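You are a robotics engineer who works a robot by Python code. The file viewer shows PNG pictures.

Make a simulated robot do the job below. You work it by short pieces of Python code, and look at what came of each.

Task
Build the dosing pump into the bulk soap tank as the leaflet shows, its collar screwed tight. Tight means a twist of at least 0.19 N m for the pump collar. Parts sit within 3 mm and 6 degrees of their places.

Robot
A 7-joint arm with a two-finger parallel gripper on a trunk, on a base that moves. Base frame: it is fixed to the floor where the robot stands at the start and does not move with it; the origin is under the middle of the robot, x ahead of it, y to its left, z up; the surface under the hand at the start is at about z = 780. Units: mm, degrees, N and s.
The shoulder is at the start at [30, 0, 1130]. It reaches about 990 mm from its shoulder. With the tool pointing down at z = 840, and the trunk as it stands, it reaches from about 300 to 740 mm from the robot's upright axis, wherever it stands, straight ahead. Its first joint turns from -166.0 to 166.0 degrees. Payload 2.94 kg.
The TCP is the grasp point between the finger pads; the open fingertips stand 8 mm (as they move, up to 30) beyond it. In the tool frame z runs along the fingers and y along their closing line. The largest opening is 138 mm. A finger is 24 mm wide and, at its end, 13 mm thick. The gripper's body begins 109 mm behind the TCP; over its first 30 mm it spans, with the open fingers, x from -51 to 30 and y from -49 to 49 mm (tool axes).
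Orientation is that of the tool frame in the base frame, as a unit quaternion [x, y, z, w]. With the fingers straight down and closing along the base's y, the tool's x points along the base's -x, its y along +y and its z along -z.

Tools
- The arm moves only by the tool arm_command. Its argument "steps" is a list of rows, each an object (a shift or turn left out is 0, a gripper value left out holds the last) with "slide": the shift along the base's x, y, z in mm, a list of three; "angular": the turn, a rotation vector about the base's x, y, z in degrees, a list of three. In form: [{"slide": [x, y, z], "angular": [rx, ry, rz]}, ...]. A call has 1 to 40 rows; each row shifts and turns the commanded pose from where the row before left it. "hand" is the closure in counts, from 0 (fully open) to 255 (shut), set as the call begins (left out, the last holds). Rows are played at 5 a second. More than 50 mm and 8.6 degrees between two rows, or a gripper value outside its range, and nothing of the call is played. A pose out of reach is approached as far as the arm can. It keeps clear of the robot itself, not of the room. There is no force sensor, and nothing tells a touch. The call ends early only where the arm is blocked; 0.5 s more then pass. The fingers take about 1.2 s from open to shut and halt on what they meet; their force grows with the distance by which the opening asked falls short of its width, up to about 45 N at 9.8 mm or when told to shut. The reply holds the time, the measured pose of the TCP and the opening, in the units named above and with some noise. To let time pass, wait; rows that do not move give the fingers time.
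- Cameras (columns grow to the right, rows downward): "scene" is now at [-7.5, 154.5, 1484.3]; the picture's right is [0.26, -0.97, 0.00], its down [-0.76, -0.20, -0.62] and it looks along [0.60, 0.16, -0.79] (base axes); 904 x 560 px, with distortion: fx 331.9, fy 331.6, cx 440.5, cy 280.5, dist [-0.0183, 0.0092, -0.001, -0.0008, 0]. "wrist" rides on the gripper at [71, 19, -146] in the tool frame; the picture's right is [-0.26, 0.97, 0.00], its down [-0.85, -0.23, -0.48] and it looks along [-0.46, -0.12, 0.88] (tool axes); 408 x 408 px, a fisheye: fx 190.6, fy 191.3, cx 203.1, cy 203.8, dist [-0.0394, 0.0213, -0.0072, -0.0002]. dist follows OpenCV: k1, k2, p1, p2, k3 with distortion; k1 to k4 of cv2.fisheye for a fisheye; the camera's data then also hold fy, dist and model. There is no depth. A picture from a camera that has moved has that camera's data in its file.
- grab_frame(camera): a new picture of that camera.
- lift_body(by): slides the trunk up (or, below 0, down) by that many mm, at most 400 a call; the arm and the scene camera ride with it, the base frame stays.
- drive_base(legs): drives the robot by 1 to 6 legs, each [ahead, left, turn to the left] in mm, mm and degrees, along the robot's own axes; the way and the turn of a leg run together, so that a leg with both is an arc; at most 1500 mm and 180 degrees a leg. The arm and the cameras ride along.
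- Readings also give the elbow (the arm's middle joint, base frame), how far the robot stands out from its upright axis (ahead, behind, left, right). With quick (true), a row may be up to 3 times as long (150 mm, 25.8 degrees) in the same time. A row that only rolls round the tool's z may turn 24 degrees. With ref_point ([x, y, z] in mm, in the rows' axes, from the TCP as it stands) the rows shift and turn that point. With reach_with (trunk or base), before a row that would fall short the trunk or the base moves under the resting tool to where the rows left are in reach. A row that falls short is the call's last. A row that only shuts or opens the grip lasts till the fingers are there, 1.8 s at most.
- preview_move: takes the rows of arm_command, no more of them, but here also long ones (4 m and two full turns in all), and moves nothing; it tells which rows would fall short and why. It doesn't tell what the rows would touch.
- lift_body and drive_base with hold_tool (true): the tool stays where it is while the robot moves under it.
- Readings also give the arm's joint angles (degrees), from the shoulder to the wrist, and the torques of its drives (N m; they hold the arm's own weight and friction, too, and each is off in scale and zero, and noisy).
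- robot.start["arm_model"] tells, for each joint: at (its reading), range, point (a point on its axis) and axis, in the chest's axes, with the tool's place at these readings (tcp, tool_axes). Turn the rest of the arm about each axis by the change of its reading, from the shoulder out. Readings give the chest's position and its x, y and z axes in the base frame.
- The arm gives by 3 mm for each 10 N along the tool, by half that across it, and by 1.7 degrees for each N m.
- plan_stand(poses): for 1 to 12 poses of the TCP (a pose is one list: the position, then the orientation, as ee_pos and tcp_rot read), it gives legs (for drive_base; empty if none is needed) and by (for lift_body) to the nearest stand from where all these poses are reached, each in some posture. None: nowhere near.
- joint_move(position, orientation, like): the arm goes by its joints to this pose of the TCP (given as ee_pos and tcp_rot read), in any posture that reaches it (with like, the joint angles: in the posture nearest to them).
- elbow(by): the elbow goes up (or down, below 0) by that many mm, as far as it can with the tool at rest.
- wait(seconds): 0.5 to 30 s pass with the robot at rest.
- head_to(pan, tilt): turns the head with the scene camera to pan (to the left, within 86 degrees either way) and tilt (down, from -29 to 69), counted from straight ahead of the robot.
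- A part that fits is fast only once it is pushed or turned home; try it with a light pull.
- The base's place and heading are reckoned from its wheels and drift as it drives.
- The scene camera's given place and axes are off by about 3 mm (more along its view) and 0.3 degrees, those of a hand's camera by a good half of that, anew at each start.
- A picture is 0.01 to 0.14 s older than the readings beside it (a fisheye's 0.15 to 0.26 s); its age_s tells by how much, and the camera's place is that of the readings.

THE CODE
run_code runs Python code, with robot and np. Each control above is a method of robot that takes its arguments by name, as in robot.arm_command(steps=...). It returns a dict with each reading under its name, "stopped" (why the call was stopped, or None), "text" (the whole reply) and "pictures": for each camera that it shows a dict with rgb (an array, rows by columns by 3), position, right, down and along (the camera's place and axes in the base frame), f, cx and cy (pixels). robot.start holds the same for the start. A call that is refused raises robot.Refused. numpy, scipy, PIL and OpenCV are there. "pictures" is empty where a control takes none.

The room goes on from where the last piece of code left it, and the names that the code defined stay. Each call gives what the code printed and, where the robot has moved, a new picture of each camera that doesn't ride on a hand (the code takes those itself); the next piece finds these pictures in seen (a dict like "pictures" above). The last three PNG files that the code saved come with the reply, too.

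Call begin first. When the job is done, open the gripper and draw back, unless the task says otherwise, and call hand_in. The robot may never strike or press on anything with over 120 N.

Request:
begin()

```text
The code runs in /workdir/runs/start0.
clock: 0.0
ee_pos: [354.8, 285.8, 1098.0]
tcp_rot: [0.001, 1.0, 0.0, 0.0]
opening: 138.1
joint angles: [-17.2, 11.5, 27.5, 103.4, -5.8, 66.5, 46.5]
joint torques: [1.3, -14.51, 1.49, -5.42, 0.0, 0.05, -0.07]
elbow: [120.2, 43.6, 1477.9]
trunk travel left (down, up): [-350.0, 104.0]
robot x, y, heading: [-1.7, -1.9, -0.3]
stands out: [406.0, 283.0, 378.0, 283.0]
chest position: [-0.2, -0.2, 1130.4]
chest axes: [[1.0, 0.0, 0.0], [0.0, 1.0, 0.0], [0.0, 0.0, 1.0]]
head pan, tilt: [15.1, 51.9]
at 0 s; pictures: scene
```

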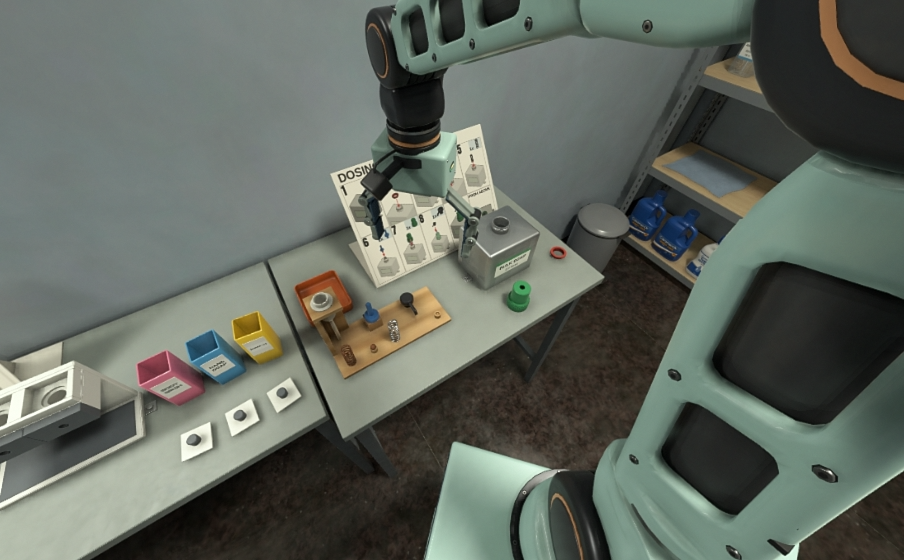

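```python
import numpy as np, cv2
from PIL import Image
print(robot.start.keys())
print(robot.start['text'])
print(robot.start['arm_model'])
r=robot.grab_frame(camera='wrist')
p=r['pictures']['wrist']
print({k:v for k,v in p.items() if k!='rgb'})
Image.fromarray(p['rgb']).resize((1224,1224),Image.LANCZOS).save('w.png')
s=robot.start['pictures']['scene']
print({k:v for k,v in s.items() if k!='rgb'})
Image.fromarray(s['rgb'][100:400,270:620]).resize((1400,1200),Image.LANCZOS).save('s.png')
```

```text
dict_keys(['stopped', 'text', 'clock', 'ee_pos', 'tcp_rot', 'opening', 'joint angles', 'joint torques', 'elbow', 'trunk travel left (down, up)', 'robot x, y, heading', 'stands out', 'chest position', 'chest axes', 'head pan, tilt', 'pictures', 'arm_model'])
clock: 0.0
ee_pos: [354.8, 285.8, 1098.0]
tcp_rot: [0.001, 1.0, 0.0, 0.0]
opening: 138.1
joint angles: [-17.2, 11.5, 27.5, 103.4, -5.8, 66.5, 46.5]
joint torques: [1.3, -14.51, 1.49, -5.42, 0.0, 0.05, -0.07]
elbow: [120.2, 43.6, 1477.9]
trunk travel left (down, up): [-350.0, 104.0]
robot x, y, heading: [-1.7, -1.9, -0.3]
stands out: [406.0, 283.0, 378.0, 283.0]
chest position: [-0.2, -0.2, 1130.4]
chest axes: [[1.0, 0.0, 0.0], [0.0, 1.0, 0.0], [0.0, 0.0, 1.0]]
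head pan, tilt: [15.1, 51.9]
{'at': [-17.16, 11.48, 27.54, 103.38, -5.76, 66.51, 46.52], 'range': [[-164.0, 164.0], [-84.0, 118.0], [-147.0, 147.0], [2.0, 147.0], [-164.0, 164.0], [-115.0, 115.0], [-172.0, 172.0]], 'point': [[30.0, 0.0, -140.0], [30.0, 0.0, 0.0], [50.5, 6.3, 105.8], [122.2, 45.0, 346.8], [204.7, 127.0, 333.3], [354.9, 285.4, 238.5], [354.9, 285.4, 168.5]], 'axis': [[0.0, 0.0, -1.0], [-0.295, 0.9555, 0.0], [0.1902, 0.0587, 0.98], [-0.6945, 0.7136, 0.092], [0.6311, 0.6655, -0.3985], [-0.7256, 0.6881, -0.0001], [0.0002, 0.0, -1.0]], 'slides': [False, False, False, False, False, False, False], 'tcp': [355.0, 285.4, -33.5], 'tool_axes': [[-1.0, 0.0, -0.0002], [0.0, 1.0, 0.0], [0.0002, 0.0, -1.0]]}
{'position': array([ 285. ,  306.1, 1241.6]), 'right': array([ 2.614e-01,  9.653e-01, -4.000e-04]), 'down': array([ 0.8494, -0.2298,  0.475 ]), 'along': array([ 0.4584, -0.1245, -0.8799]), 'f': 190.6, 'cx': 203.1, 'cy': 203.8, 'fy': 191.3, 'dist': array([-0.0394,  0.0213, -0.0072, -0.0002]), 'model': 'fisheye', 'age_s': 0.211}
{'position': array([  -7.5,  154.5, 1484.3]), 'right': array([ 0.2602, -0.9656,  0.    ]), 'down': array([-0.7601, -0.2048, -0.6167]), 'along': array([ 0.5955,  0.1605, -0.7872]), 'f': 331.9, 'cx': 440.5, 'cy': 280.5, 'fy': 331.6, 'dist': array([-0.0183,  0.0092, -0.001 , -0.0008,  0.    ]), 'model': 'radial', 'age_s': 0.035}
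at 0 s; pictures: w.png, s.png
```

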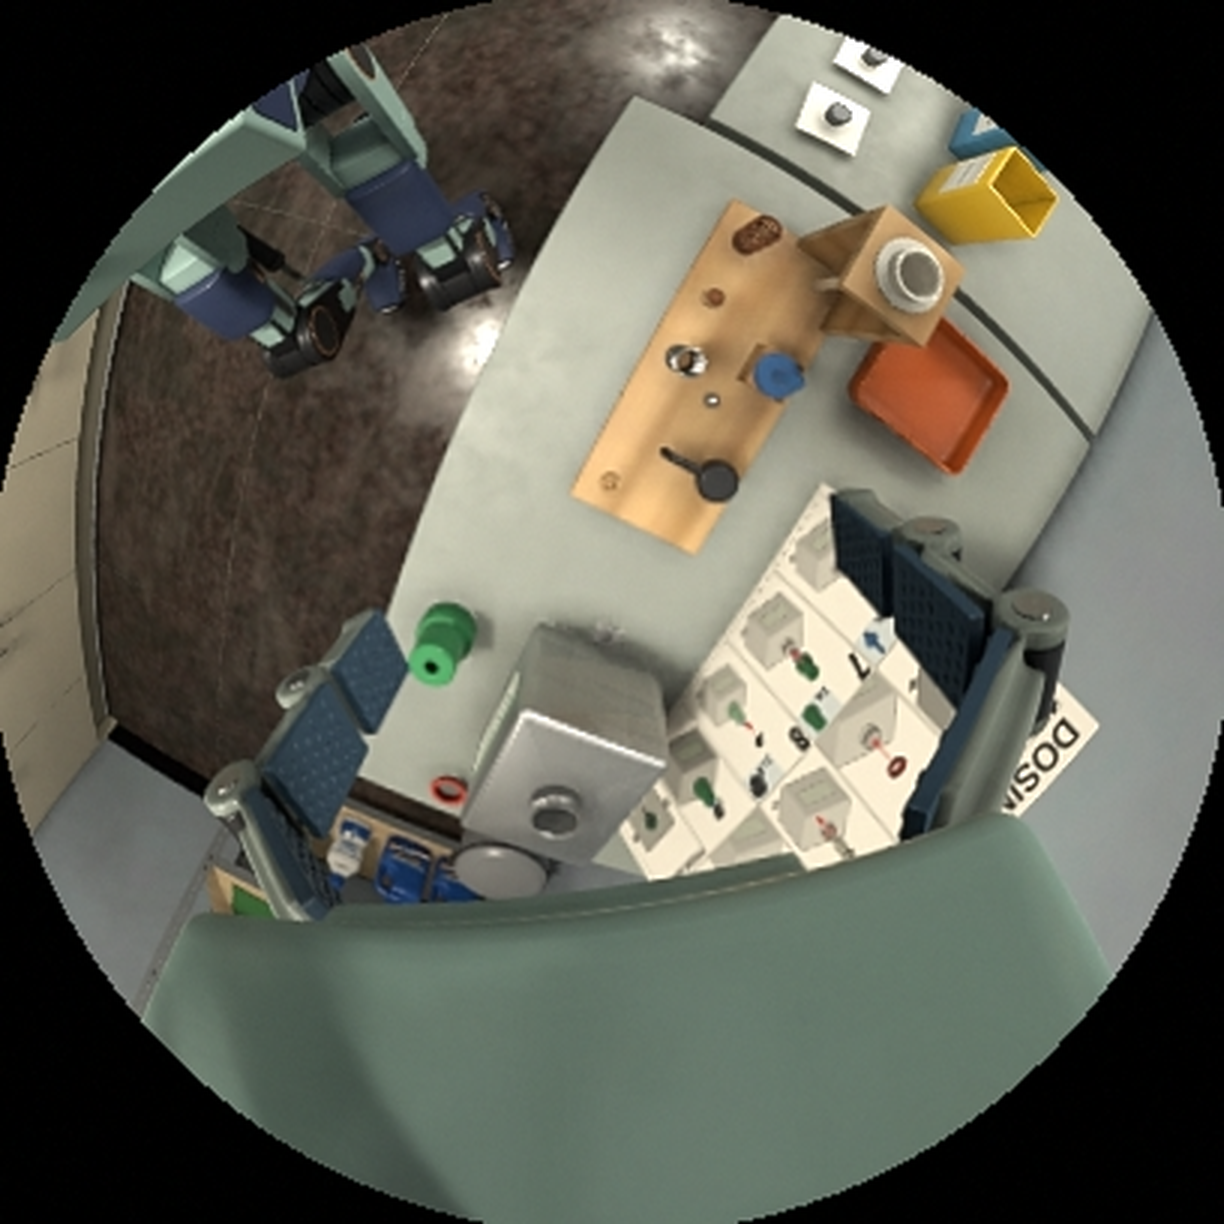

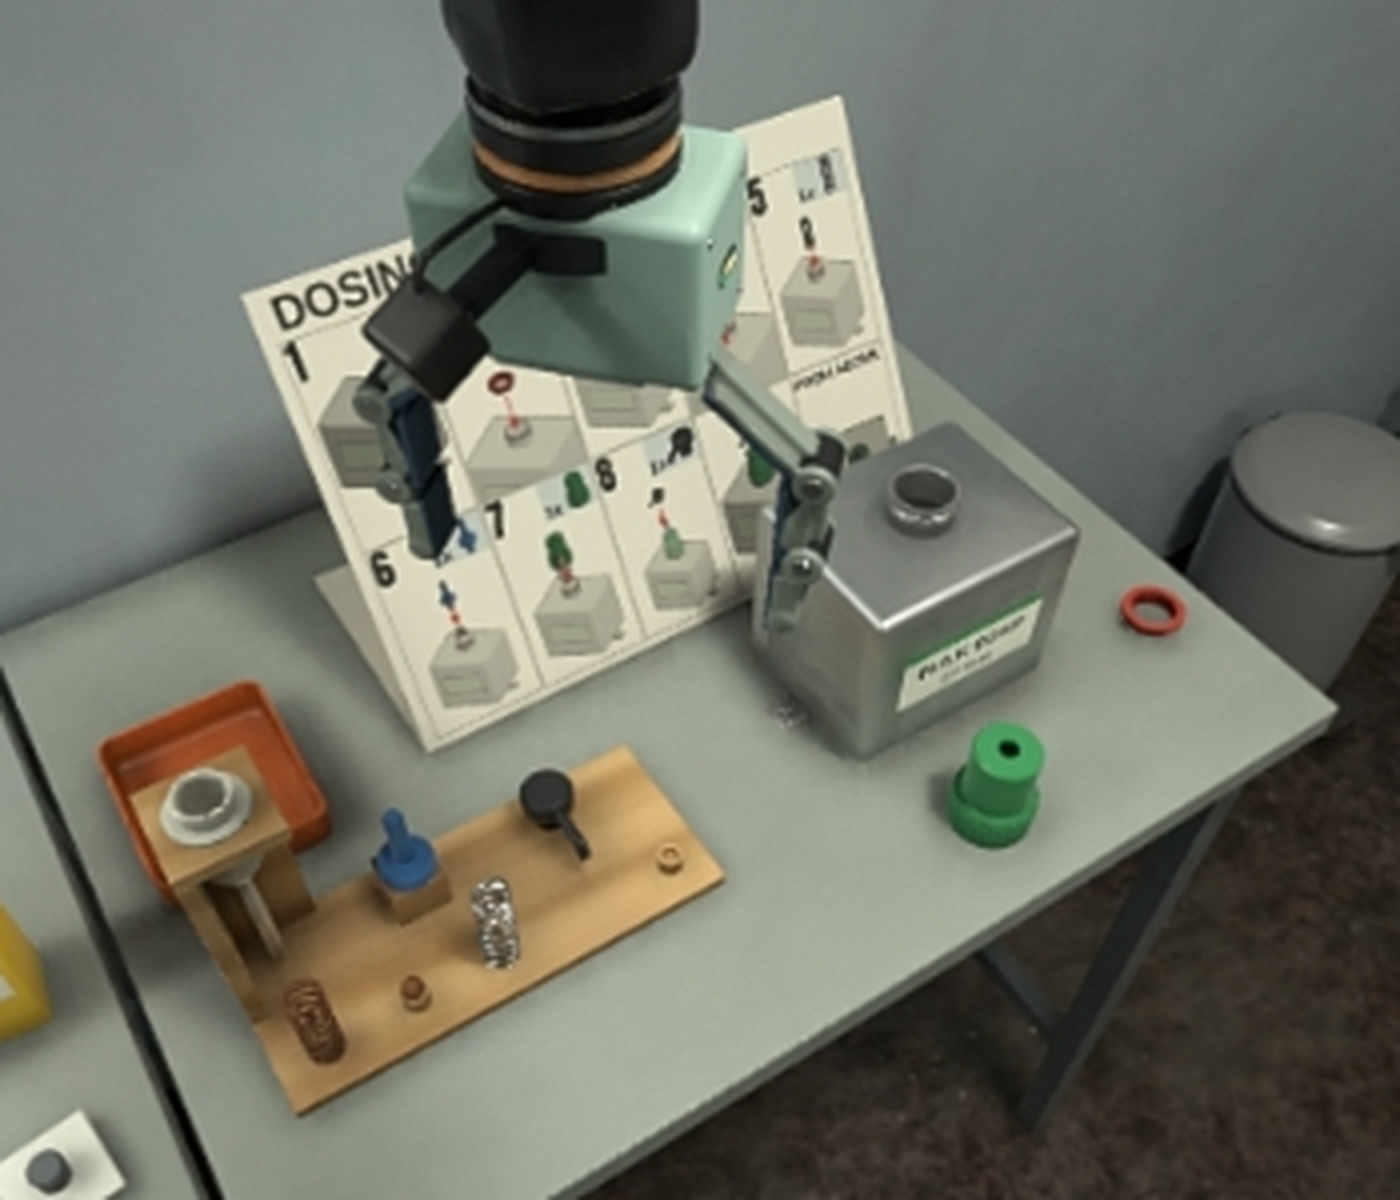

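```python
from scipy.spatial.transform import Rotation as Rot
import time
def Kof(p): return np.array([[p['f'],0,p['cx']],[0,p.get('fy',p['f']),p['cy']],[0,0,1.]])
def Rof(p):
    R=np.array([p['right'],p['down'],p['along']],float)
    u,s,vt=np.linalg.svd(R); return u@vt
def ray(p,u,v):
    pt=np.array([[[u,v]]],float)
    if p['model']=='fisheye':
        x=(u-p['cx'])/p['f']; y=(v-p['cy'])/p['fy']; rd=np.hypot(x,y); k=p['dist']; th=rd
        for i in range(20):
            th=rd/(1+k[0]*th**2+k[1]*th**4+k[2]*th**6+k[3]*th**8)
        d=np.array([x/max(rd,1e-9)*np.sin(th),y/max(rd,1e-9)*np.sin(th),np.cos(th)])
    else:
        n=cv2.undistortPoints(pt,Kof(p),np.array(p['dist'],float))[0,0]; d=np.array([n[0],n[1],1.])
    d=Rof(p).T@d
    return d/np.linalg.norm(d)
def proj(p,X):
    X=np.asarray(X,float); sh=X.shape[:-1]; X=X.reshape(-1,3)
    c=(X-p['position'])@Rof(p).T
    if p['model']=='fisheye':
        r=np.hypot(c[:,0],c[:,1]); th=np.arctan2(r,c[:,2]); k=p['dist']
        td=th*(1+k[0]*th**2+k[1]*th**4+k[2]*th**6+k[3]*th**8)
        r=np.maximum(r,1e-9)
        uv=np.stack([p['cx']+p['f']*td*c[:,0]/r,p['cy']+p['fy']*td*c[:,1]/r],1)
    else:
        k1,k2,p1,p2,k3=p['dist']; x=c[:,0]/c[:,2]; y=c[:,1]/c[:,2]; r2=x*x+y*y
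        f=1+k1*r2+k2*r2**2+k3*r2**3
        xd=x*f+2*p1*x*y+p2*(r2+2*x*x); yd=y*f+p1*(r2+2*y*y)+2*p2*x*y
        uv=np.stack([p['cx']+p['f']*xd,p['cy']+p['fy']*yd],1)
    return uv.reshape(sh+(2,))
def onz(p,u,v,z):
    d=ray(p,u,v); o=np.array(p['position'],float); return o+d*(z-o[2])/d[2]
def tri(obs):
    A=np.zeros((3,3)); b=np.zeros(3)
    for p,u,v in obs:
        d=ray(p,u,v); M=np.eye(3)-np.outer(d,d); A+=M; b+=M@p['position']
    X=np.linalg.solve(A,b)
    return X,[np.round(proj(p,X)-[u,v],2) for p,u,v in obs]
np.set_printoptions(precision=2,suppress=True,linewidth=150)
S0=robot.start['pictures']['scene']; W0=p
def sc(x,y): return (270+(x+.5)/4-.5,100+(y+.5)/4-.5)
def wc(x,y): return ((x+.5)/3-.5,(y+.5)/3-.5)
for n,a,b in [('neck',(922,488),(554,817)),('green',(1008,748),(431,666)),('red',(1153,608),(450,790)),('body',(203,792),(916,272)),('head',(546,793),(718,480)),('rustball',(415,987),(713,297)),('seat',(669,856),(610,481)),('boardc',(724,880),(572,493)),('boardc2',(301,1112),(733,199)),('tablec',(1337,708),(355,778)),('leafTL',(243,294),(1100,724)),('leafBL',(428,751),(826,484))]:
    print(n,tri([(S0,*sc(*a)),(W0,*wc(*b))]))
```

```text
neck (array([606.89, 173.19, 944.8 ]), [array([-0.38,  1.21]), array([0.08, 1.22])])
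green (array([495.79,  92.78, 858.9 ]), [array([-0.39,  0.54]), array([-0.13,  0.61])])
red (array([697.81,   1.01, 794.52]), [array([-0.38,  0.9 ]), array([-0.01,  0.76])])
body (array([279.79, 464.84, 974.26]), [array([0.38, 0.18]), array([ 0.46, -0.04])])
head (array([411.37, 353.66, 834.07]), [array([-0.48,  0.11]), array([-0.38,  0.34])])
rustball (array([277.09, 383.7 , 822.83]), [array([-0.02, -0.  ]), array([-0.02,  0.01])])
seat (array([397.43, 274.14, 817.08]), [array([-0.66,  0.29]), array([-0.46,  0.58])])
boardc (array([404.61, 240.81, 793.43]), [array([-0.25,  0.14]), array([-0.16,  0.24])])
boardc2 (array([201.46, 422.42, 802.27]), [array([-0.41, -0.05]), array([-0.33,  0.15])])
tablec (array([ 675.13, -138.09,  764.18]), [array([ 0.63, -1.49]), array([-0.01, -1.14])])
leafTL (array([ 535.75,  549.78, 1059.28]), [array([-0.22,  1.04]), array([0.19, 1.18])])
leafBL (array([444.89, 448.21, 800.54]), [array([-0.52, -0.03]), array([-0.45,  0.22])])
at 0 s; pictures: none, as the robot has not moved
```

```python
print(onz(S0,*sc(840,97),1059))
rs=[robot.grab_frame(camera='wrist') for i in range(5)]
print(rs[0]['text'])
for r in rs:
    print(r.get('ee_pos'),r.get('tcp_rot'),r['pictures']['wrist']['position'],r['pictures']['wrist']['along'])
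rs=[robot.wait(seconds=0.5) for i in range(5)]
for r in rs:
    print(r.get('ee_pos'),r.get('tcp_rot'),r['opening'],r['joint angles'],r['joint torques'],r['robot x, y, heading'])
print(rs[0]['text'])
```

```text
[ 839.6   277.42 1059.  ]
taken
None None [ 285.   306.1 1241.6] [ 0.46 -0.12 -0.88]
None None [ 285.   306.1 1241.6] [ 0.46 -0.12 -0.88]
None None [ 285.   306.1 1241.6] [ 0.46 -0.12 -0.88]
None None [ 285.   306.1 1241.6] [ 0.46 -0.12 -0.88]
None None [ 285.   306.1 1241.6] [ 0.46 -0.12 -0.88]
[354.9, 285.8, 1098.0] [0.001, 1.0, 0.0, 0.0] 138.1 [-17.2, 11.5, 27.5, 103.4, -5.8, 66.5, 46.5] [0.97, -14.46, 1.84, -5.54, -0.01, 0.06, -0.09] [-1.7, -1.9, -0.3]
[354.8, 285.8, 1098.0] [0.001, 1.0, 0.0, 0.0] 138.1 [-17.2, 11.5, 27.5, 103.4, -5.8, 66.5, 46.5] [0.93, -14.41, 1.59, -5.44, -0.02, 0.02, -0.11] [-1.7, -1.9, -0.3]
[354.9, 285.8, 1098.0] [0.001, 1.0, 0.0, 0.0] 138.1 [-17.2, 11.5, 27.5, 103.4, -5.8, 66.5, 46.5] [1.32, -14.58, 1.71, -5.42, -0.02, 0.05, -0.08] [-1.7, -1.9, -0.3]
[354.9, 285.8, 1098.0] [0.001, 1.0, 0.0, 0.0] 138.1 [-17.2, 11.5, 27.5, 103.4, -5.8, 66.5, 46.5] [0.85, -14.39, 1.67, -5.41, -0.01, 0.04, -0.11] [-1.7, -1.9, -0.3]
[354.9, 285.8, 1098.0] [0.001, 1.0, 0.0, 0.0] 138.1 [-17.2, 11.5, 27.5, 103.4, -5.8, 66.5, 46.5] [1.14, -14.48, 1.72, -5.5, -0.02, 0.02, -0.08] [-1.7, -1.9, -0.3]
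clock: 0.5
ee_pos: [354.9, 285.8, 1098.0]
tcp_rot: [0.001, 1.0, 0.0, 0.0]
opening: 138.1
joint angles: [-17.2, 11.5, 27.5, 103.4, -5.8, 66.5, 46.5]
joint torques: [0.97, -14.46, 1.84, -5.54, -0.01, 0.06, -0.09]
elbow: [120.2, 43.6, 1477.9]
trunk travel left (down, up): [-350.0, 104.0]
robot x, y, heading: [-1.7, -1.9, -0.3]
stands out: [406.0, 283.0, 378.0, 283.0]
chest position: [-0.2, -0.2, 1130.4]
chest axes: [[1.0, 0.0, 0.0], [0.0, 1.0, 0.0], [0.0, 0.0, 1.0]]
head pan, tilt: [15.1, 51.9]
at 3 s; pictures: scene
```

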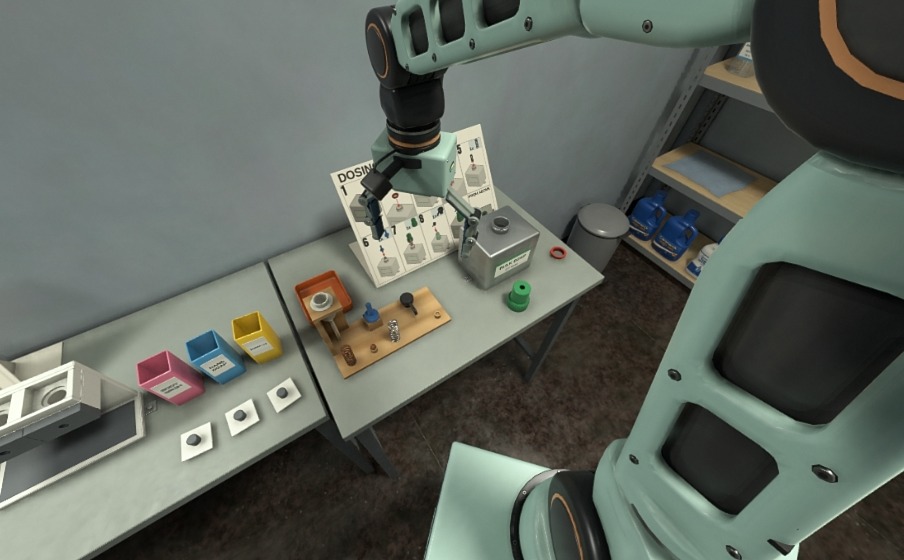

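```python
ST={'r':rs[-1]}
def upd(r):
    if r.get('ee_pos') is not None: ST['r']=r
    if r.get('stopped'): print('STOPPED:',r['stopped'])
    return r
def pos(): return np.array(ST['r']['ee_pos'],float)
def rot(): return Rot.from_quat(ST['r']['tcp_rot'])
def Rd(yaw,tilt=0,roll=0):
    # tool down, yawed; tilt>0 points fingers away from the camera side; roll about tool x
    return Rot.from_euler('z',yaw,degrees=True)*Rot.from_euler('y',-tilt,degrees=True)*Rot.from_euler('x',roll,degrees=True)*Rot.from_quat([0,1,0,0])
def rows_to(P,R,step=40,astep=7,P0=None,R0=None):
    P0=pos() if P0 is None else P0; R0=rot() if R0 is None else R0
    d=np.array(P,float)-P0; rv=(R*R0.inv()).as_rotvec(degrees=True)
    n=int(max(1,np.ceil(np.linalg.norm(d)/step),np.ceil(np.linalg.norm(rv)/astep)))
    return [{'slide':(d/n).tolist(),'angular':(rv/n).tolist()} for i in range(n)]
def play(rows,**kw):
    for i in range(0,len(rows),40):
        r=upd(robot.arm_command(steps=rows[i:i+40],**kw))
        if r.get('stopped'): break
    return r
def go(P,R=None,step=40,astep=7,fix=1,**kw):
    R=rot() if R is None else R
    r=play(rows_to(P,R,step,astep),**kw)
    for i in range(fix):
        if r.get('stopped'): break
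        e=np.linalg.norm(np.array(P)-pos()); ea=(R*rot().inv()).magnitude()*57.3
        if (e>0.4 or ea>0.25) and e<8: r=play(rows_to(P,R,step,astep))
    return r
def prev(P,R): 
    print(robot.preview_move(steps=rows_to(P,R,100,20))['text'])
def show():
    r=ST['r']; print('pos',r['ee_pos'],'q',r['tcp_rot'],'open',r['opening'],'J',r['joint angles'],'T',r['joint torques'],'t',r['clock'])
def wshot():
    p=robot.grab_frame(camera='wrist')['pictures']['wrist']; p=dict(p); p['tcp']=pos(); p['R']=rot(); return p
def sshot(): return robot.grab_frame(camera='scene')['pictures']['scene']
def wavg(n=4):
    ps=[wshot() for i in range(n)]; p=ps[-1]; p['rgb']=np.mean([q['rgb'] for q in ps],0).round().astype(np.uint8); return p
def save(img,name,s=1):
    im=Image.fromarray(img); im.resize((int(im.width*s),int(im.height*s)),Image.LANCZOS).save(name)
A=np.array([0.745,-0.667,0]); B=np.array([0.667,0.745,0]); Z=np.array([0,0,1.])
def ab(a,b,z): return a*A+b*B+z*Z
def planeview(p,O,U,V,w,h,s):
    # O: top-left; U right, V down; w,h mm; s px/mm
    xs,ys=np.meshgrid((np.arange(int(w*s))+.5)/s,(np.arange(int(h*s))+.5)/s)
    X=O+xs[...,None]*U+ys[...,None]*V
    uv=proj(p,X).astype(np.float32)
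    return cv2.remap(p['rgb'],uv[...,0],uv[...,1],cv2.INTER_CUBIC)
P=ab(130,620,1030); R=Rd(48,35)
prev(P,R)
```

```text
every row is in reach
at 3 s; pictures: scene
```

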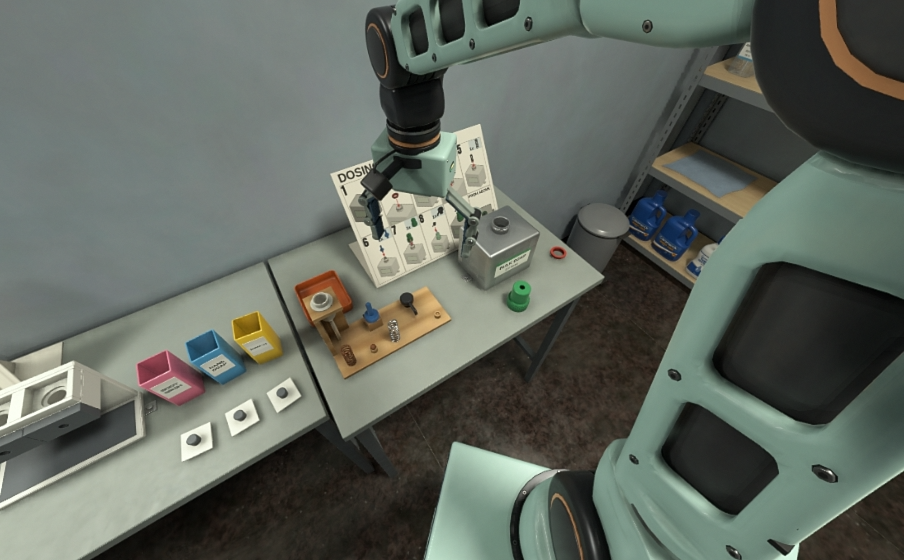

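```python
go(P,R); show()
L1=wavg()
TL=np.array([535.75,549.78,1059.28]); TR=np.array([839.6,277.42,1059.]); BL=np.array([444.89,448.21,800.54])
U=(TR-TL)/np.linalg.norm(TR-TL); V=(BL-TL); V-=U*(V@U); V/=np.linalg.norm(V)
Image.fromarray(planeview(L1,TL-10*U-10*V,U,V,430,320,3.5)).save('l1.png')
save(L1['rgb'][::-1,::-1],'w.png',3)
```

```text
pos [510.5, 375.8, 1028.7] q [-0.389, 0.871, 0.122, 0.275] open 138.1 J [-7.7, 25.3, 33.3, 107.9, -20.1, 16.9, 3.6] T [1.49, -18.51, 3.82, -5.34, 0.03, -0.75, -0.12] t 5.3
at 5 s; pictures: scene, l1.png, w.png
```

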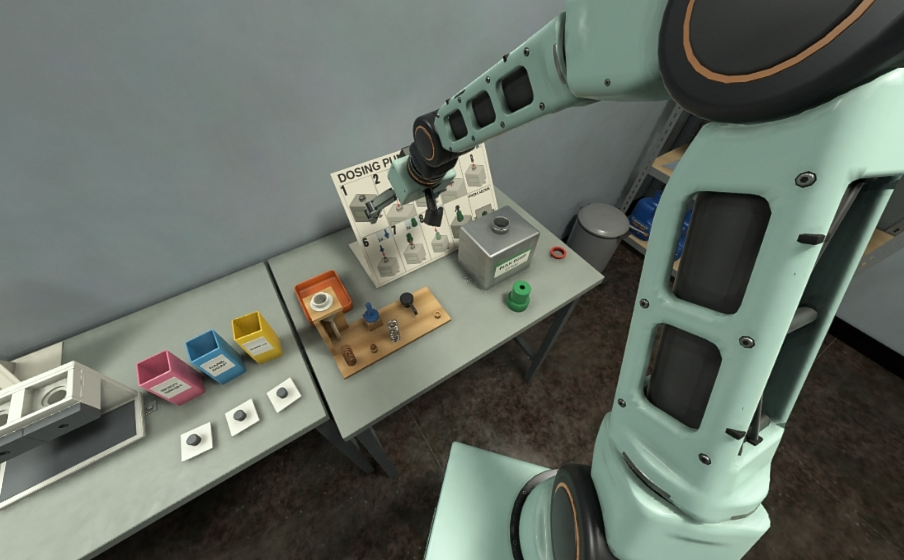

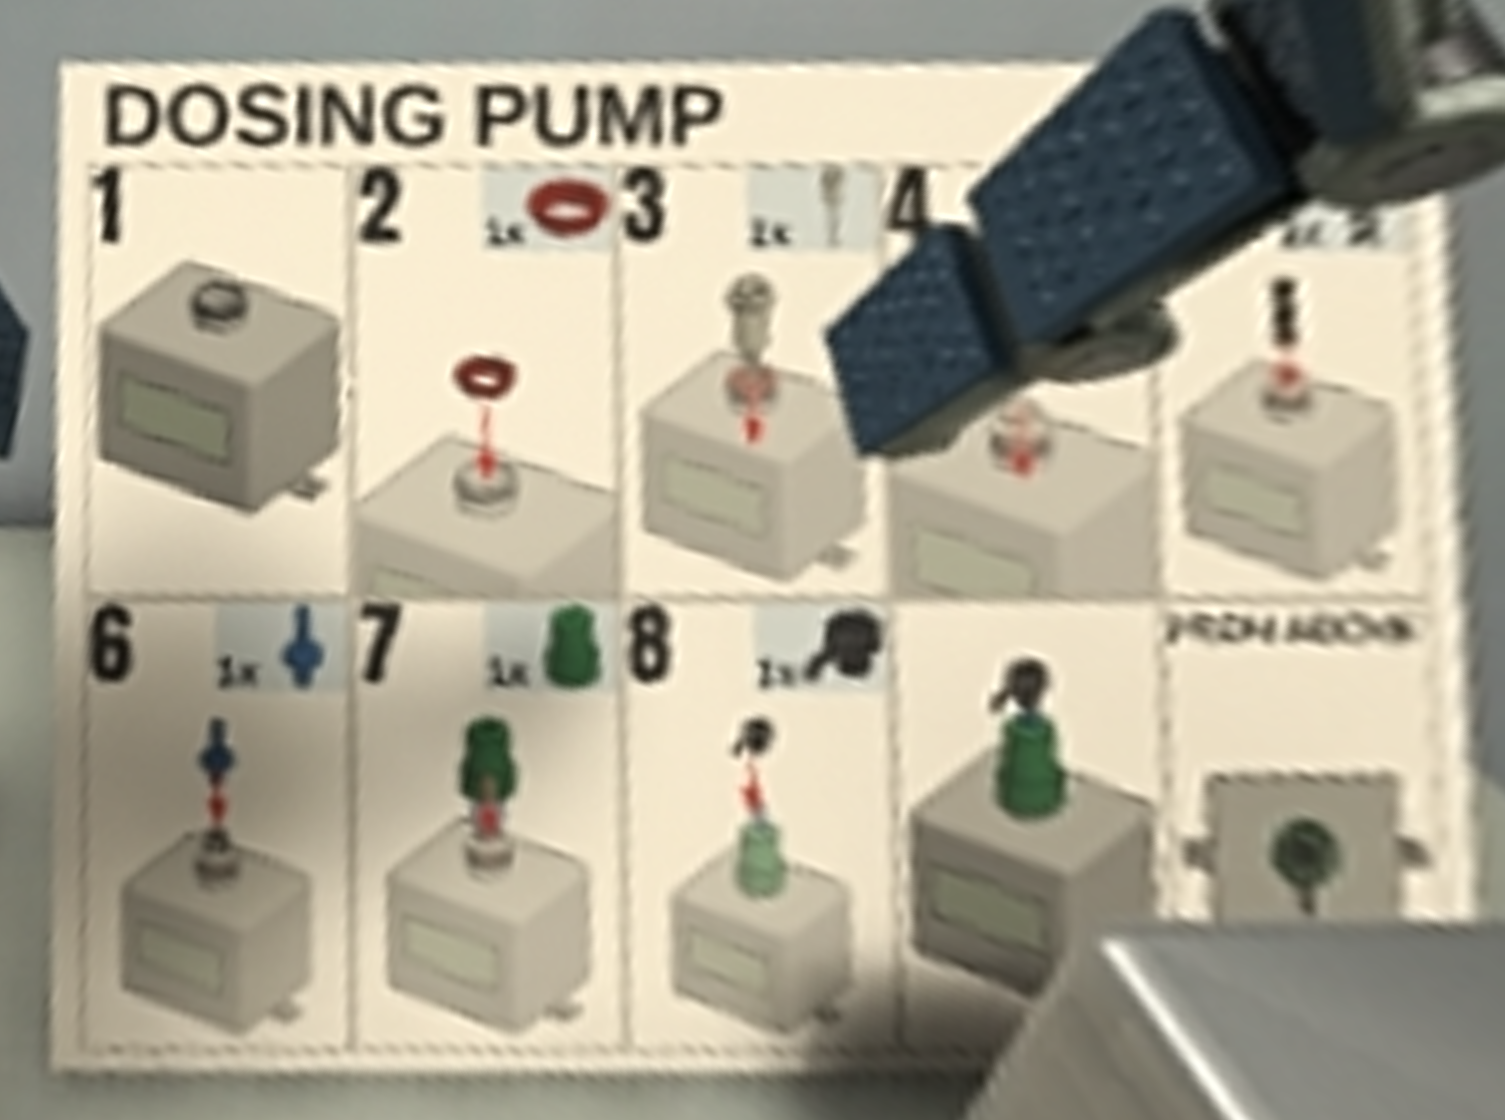

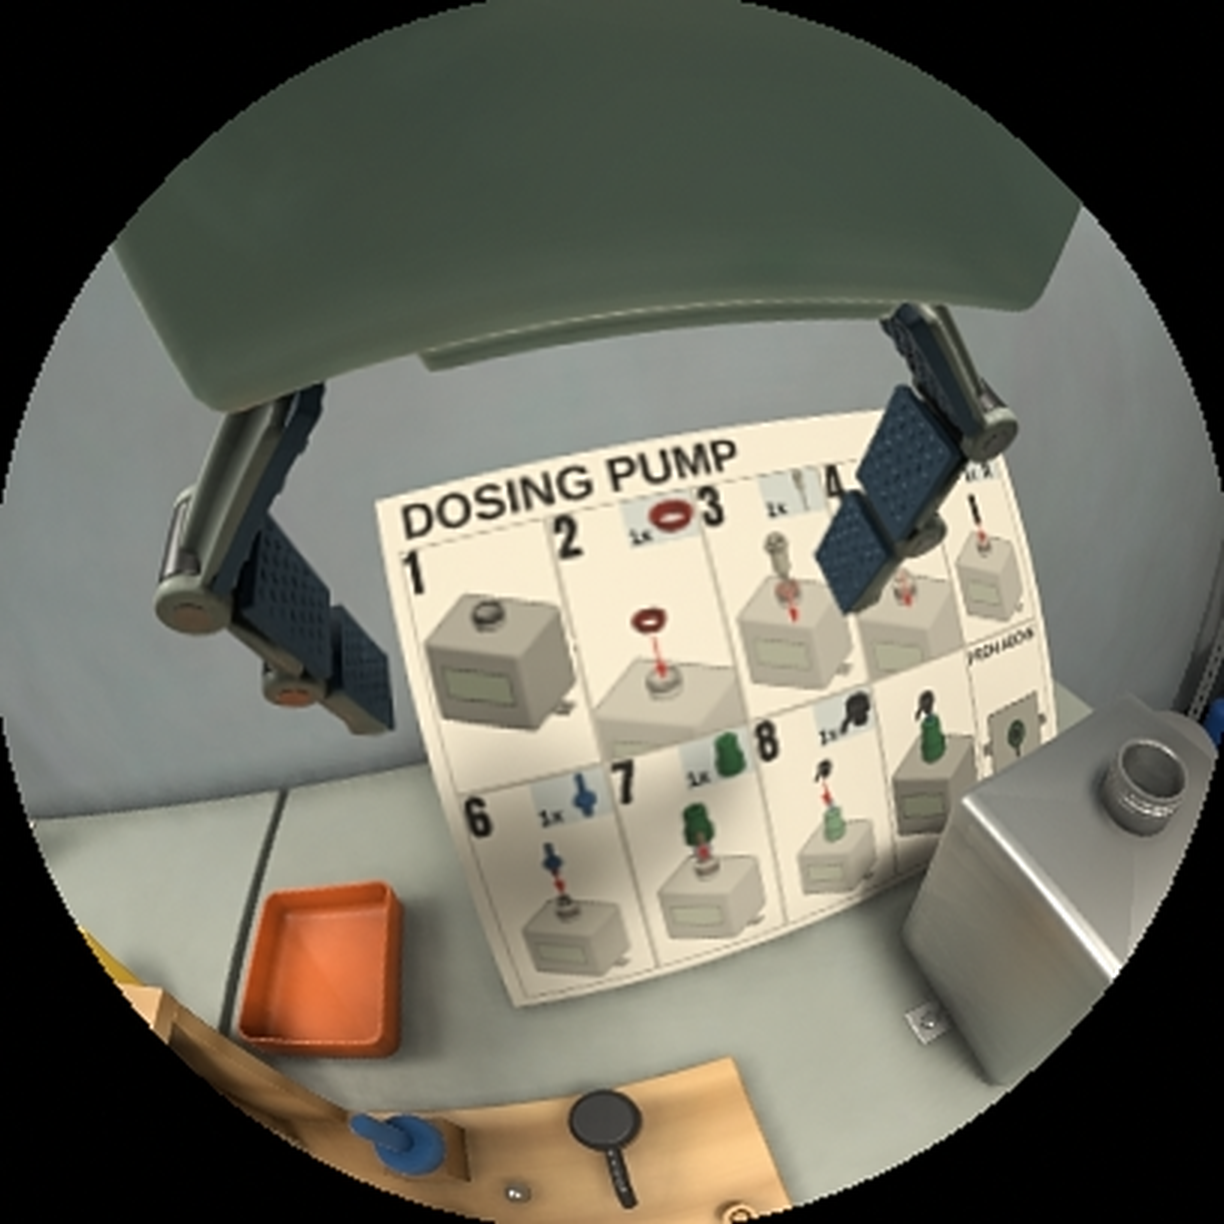

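```python
go(ab(320,660,1040),Rd(48,30)); show()
L2=wavg()
Image.fromarray(planeview(L2,TL+150*U-10*V,U,V,280,320,4.5)).save('l1.png')
save(L2['rgb'][::-1,::-1],'w.png',3)
```

```text
pos [678.9, 279.5, 1039.5] q [-0.394, 0.882, 0.106, 0.236] open 138.1 J [5.5, 44.5, 39.2, 75.5, -18.1, 40.6, -18.9] T [1.26, -23.95, 6.57, -5.61, 0.16, -0.55, -0.1] t 7.3
at 7 s; pictures: scene, l1.png, w.png
```

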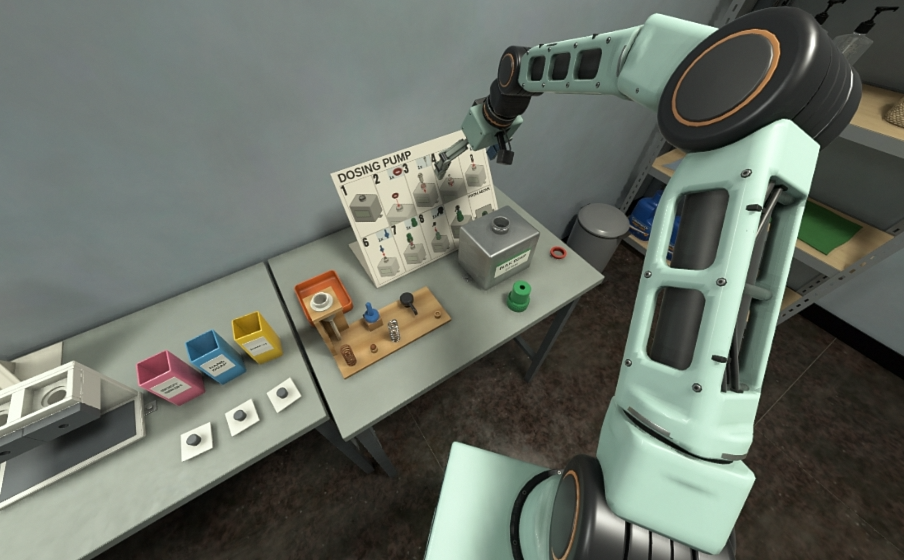

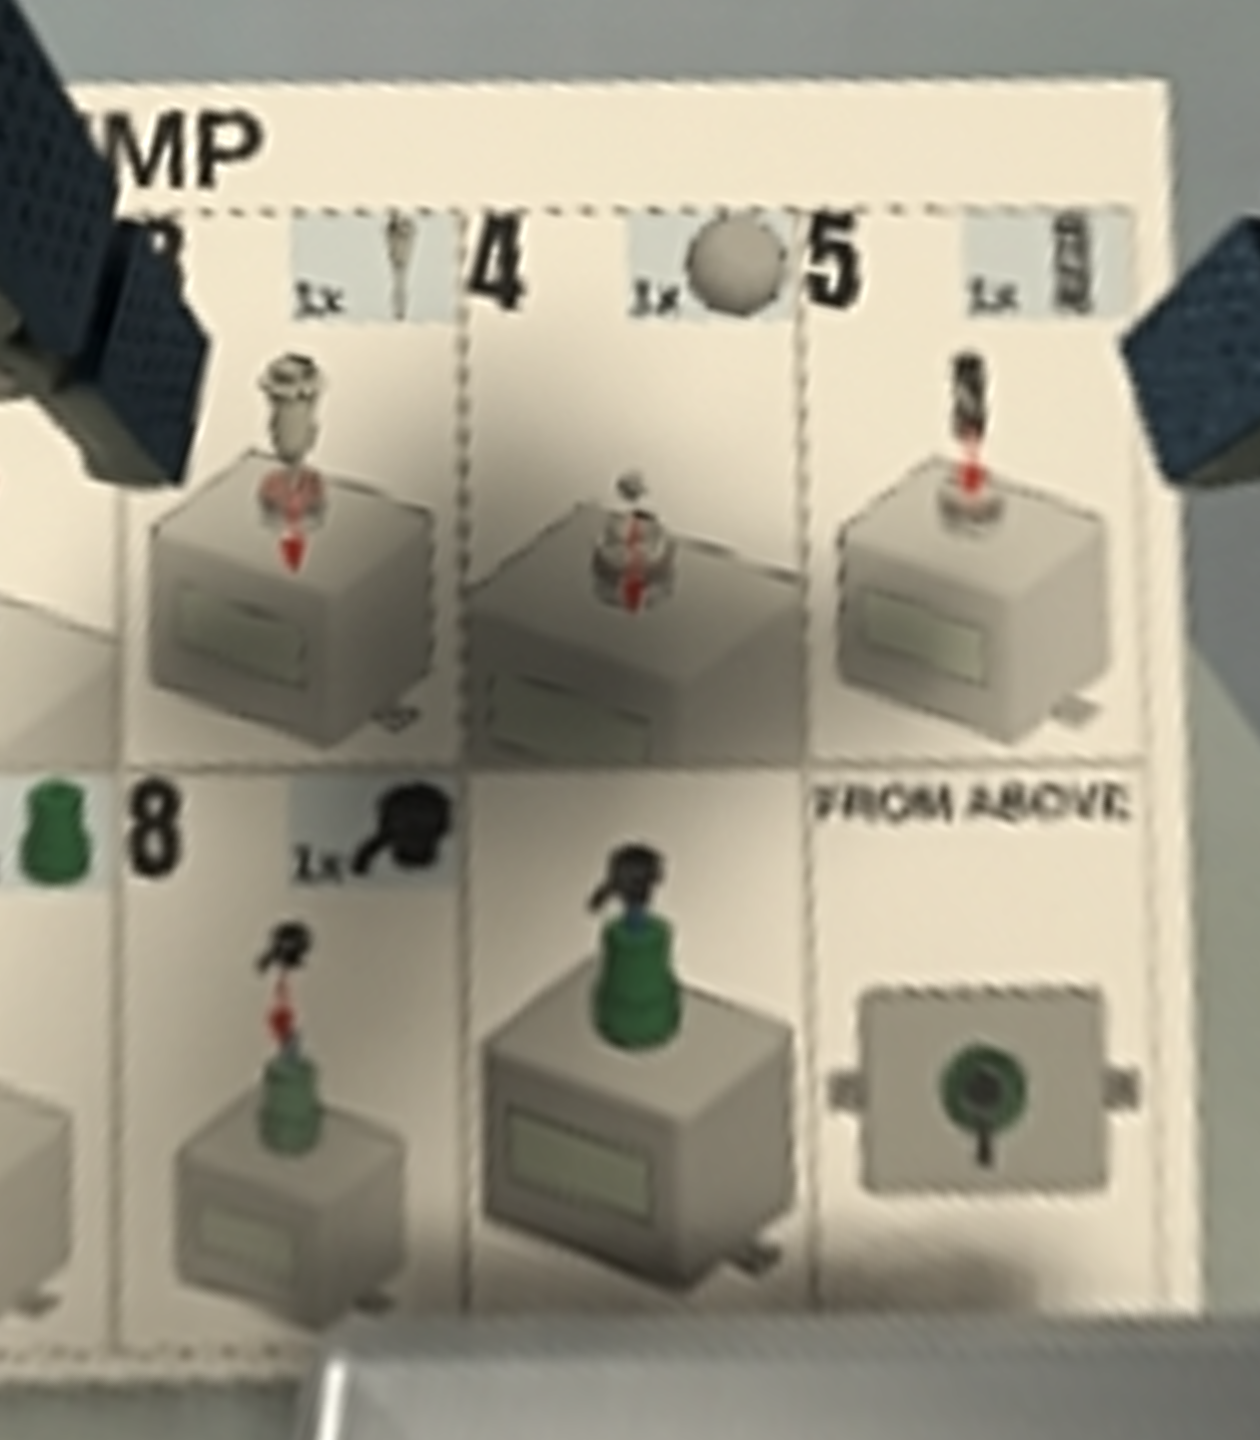

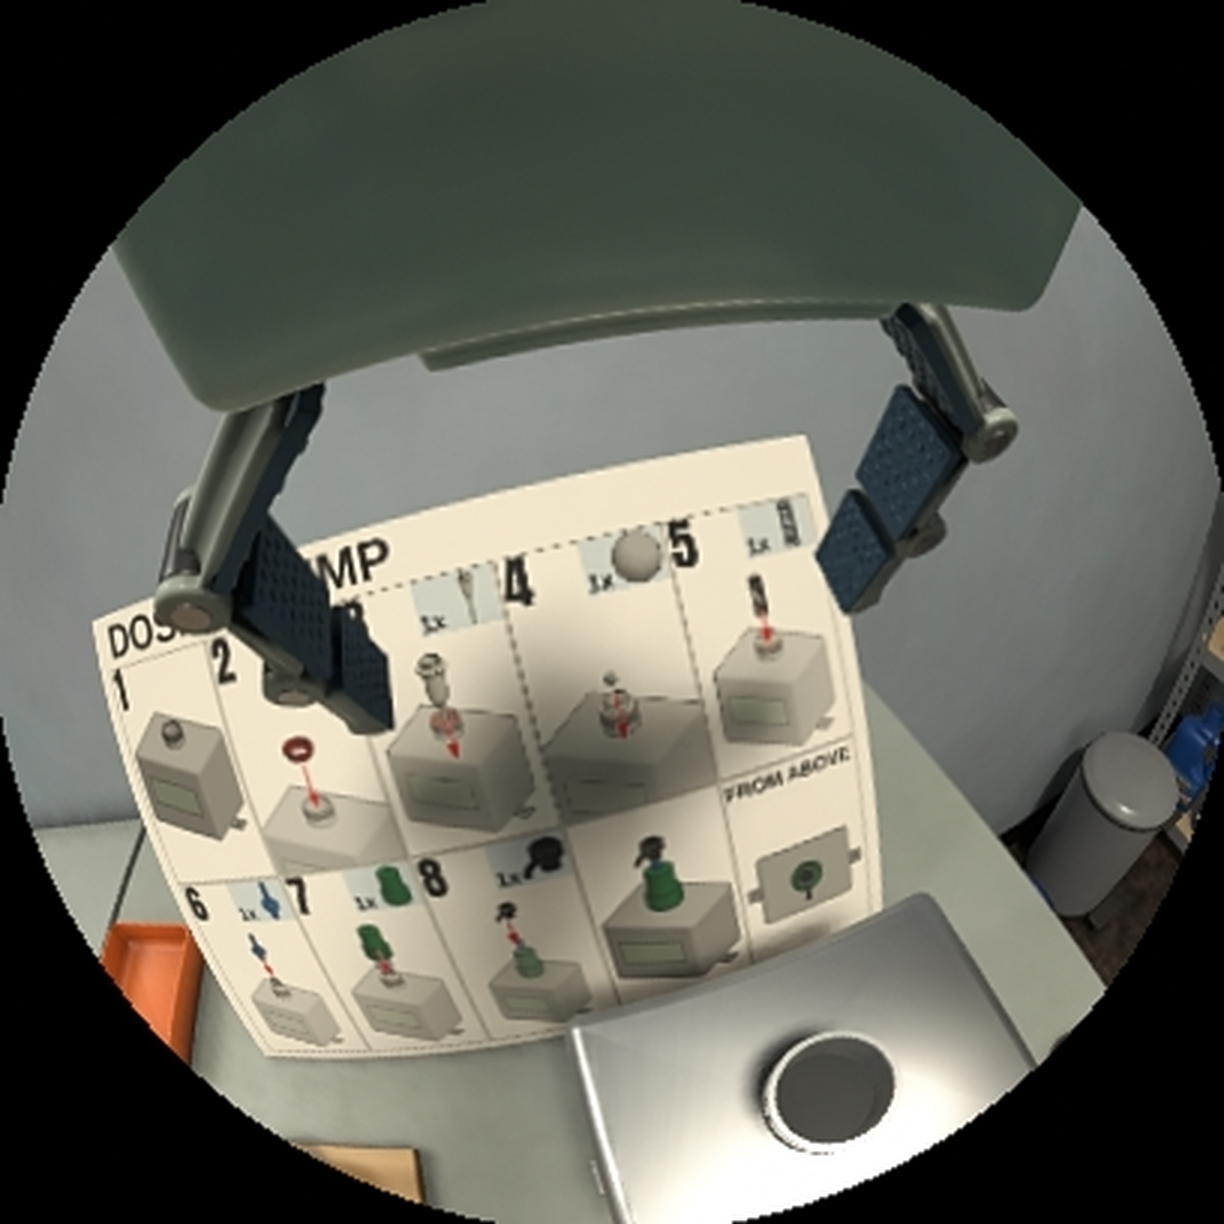

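```python
for p in (W0,L1,L2):
    if 'R' in p:
        print(p['R'].inv().apply(p['position']-p['tcp']), (Rof(p)@p['R'].as_matrix()).round(4))
go(ab(337,560,1040),Rd(48,0)); show()
T1=wavg(); save(T1['rgb'][::-1,::-1],'w1.png',3)
go(ab(440,440,1000),Rd(48,0)); show()
T2=wavg(); save(T2['rgb'][::-1,::-1],'w2.png',3)
```

```text
[  69.48   20.03 -145.15] [[-0.26  0.96  0.  ]
 [-0.85 -0.23 -0.48]
 [-0.46 -0.13  0.88]]
[  71.73   19.76 -144.58] [[-0.26  0.97 -0.  ]
 [-0.85 -0.23 -0.48]
 [-0.46 -0.12  0.88]]
pos [625.4, 190.8, 1040.9] q [-0.406, 0.914, 0.001, 0.0] open 138.1 J [-2.9, 47.8, 30.8, 58.9, -22.7, 78.7, -18.6] T [1.0, -25.45, 4.11, -5.48, 0.02, 0.13, -0.11] t 9.2
pos [620.6, 34.1, 1000.0] q [-0.406, 0.914, -0.001, -0.001] open 138.1 J [14.7, 43.5, 30.8, 73.7, -22.3, 68.8, -30.9] T [1.11, -24.32, 4.75, -5.2, 0.01, 0.1, -0.07] t 11.1
at 11 s; pictures: scene, w1.png, w2.png
```

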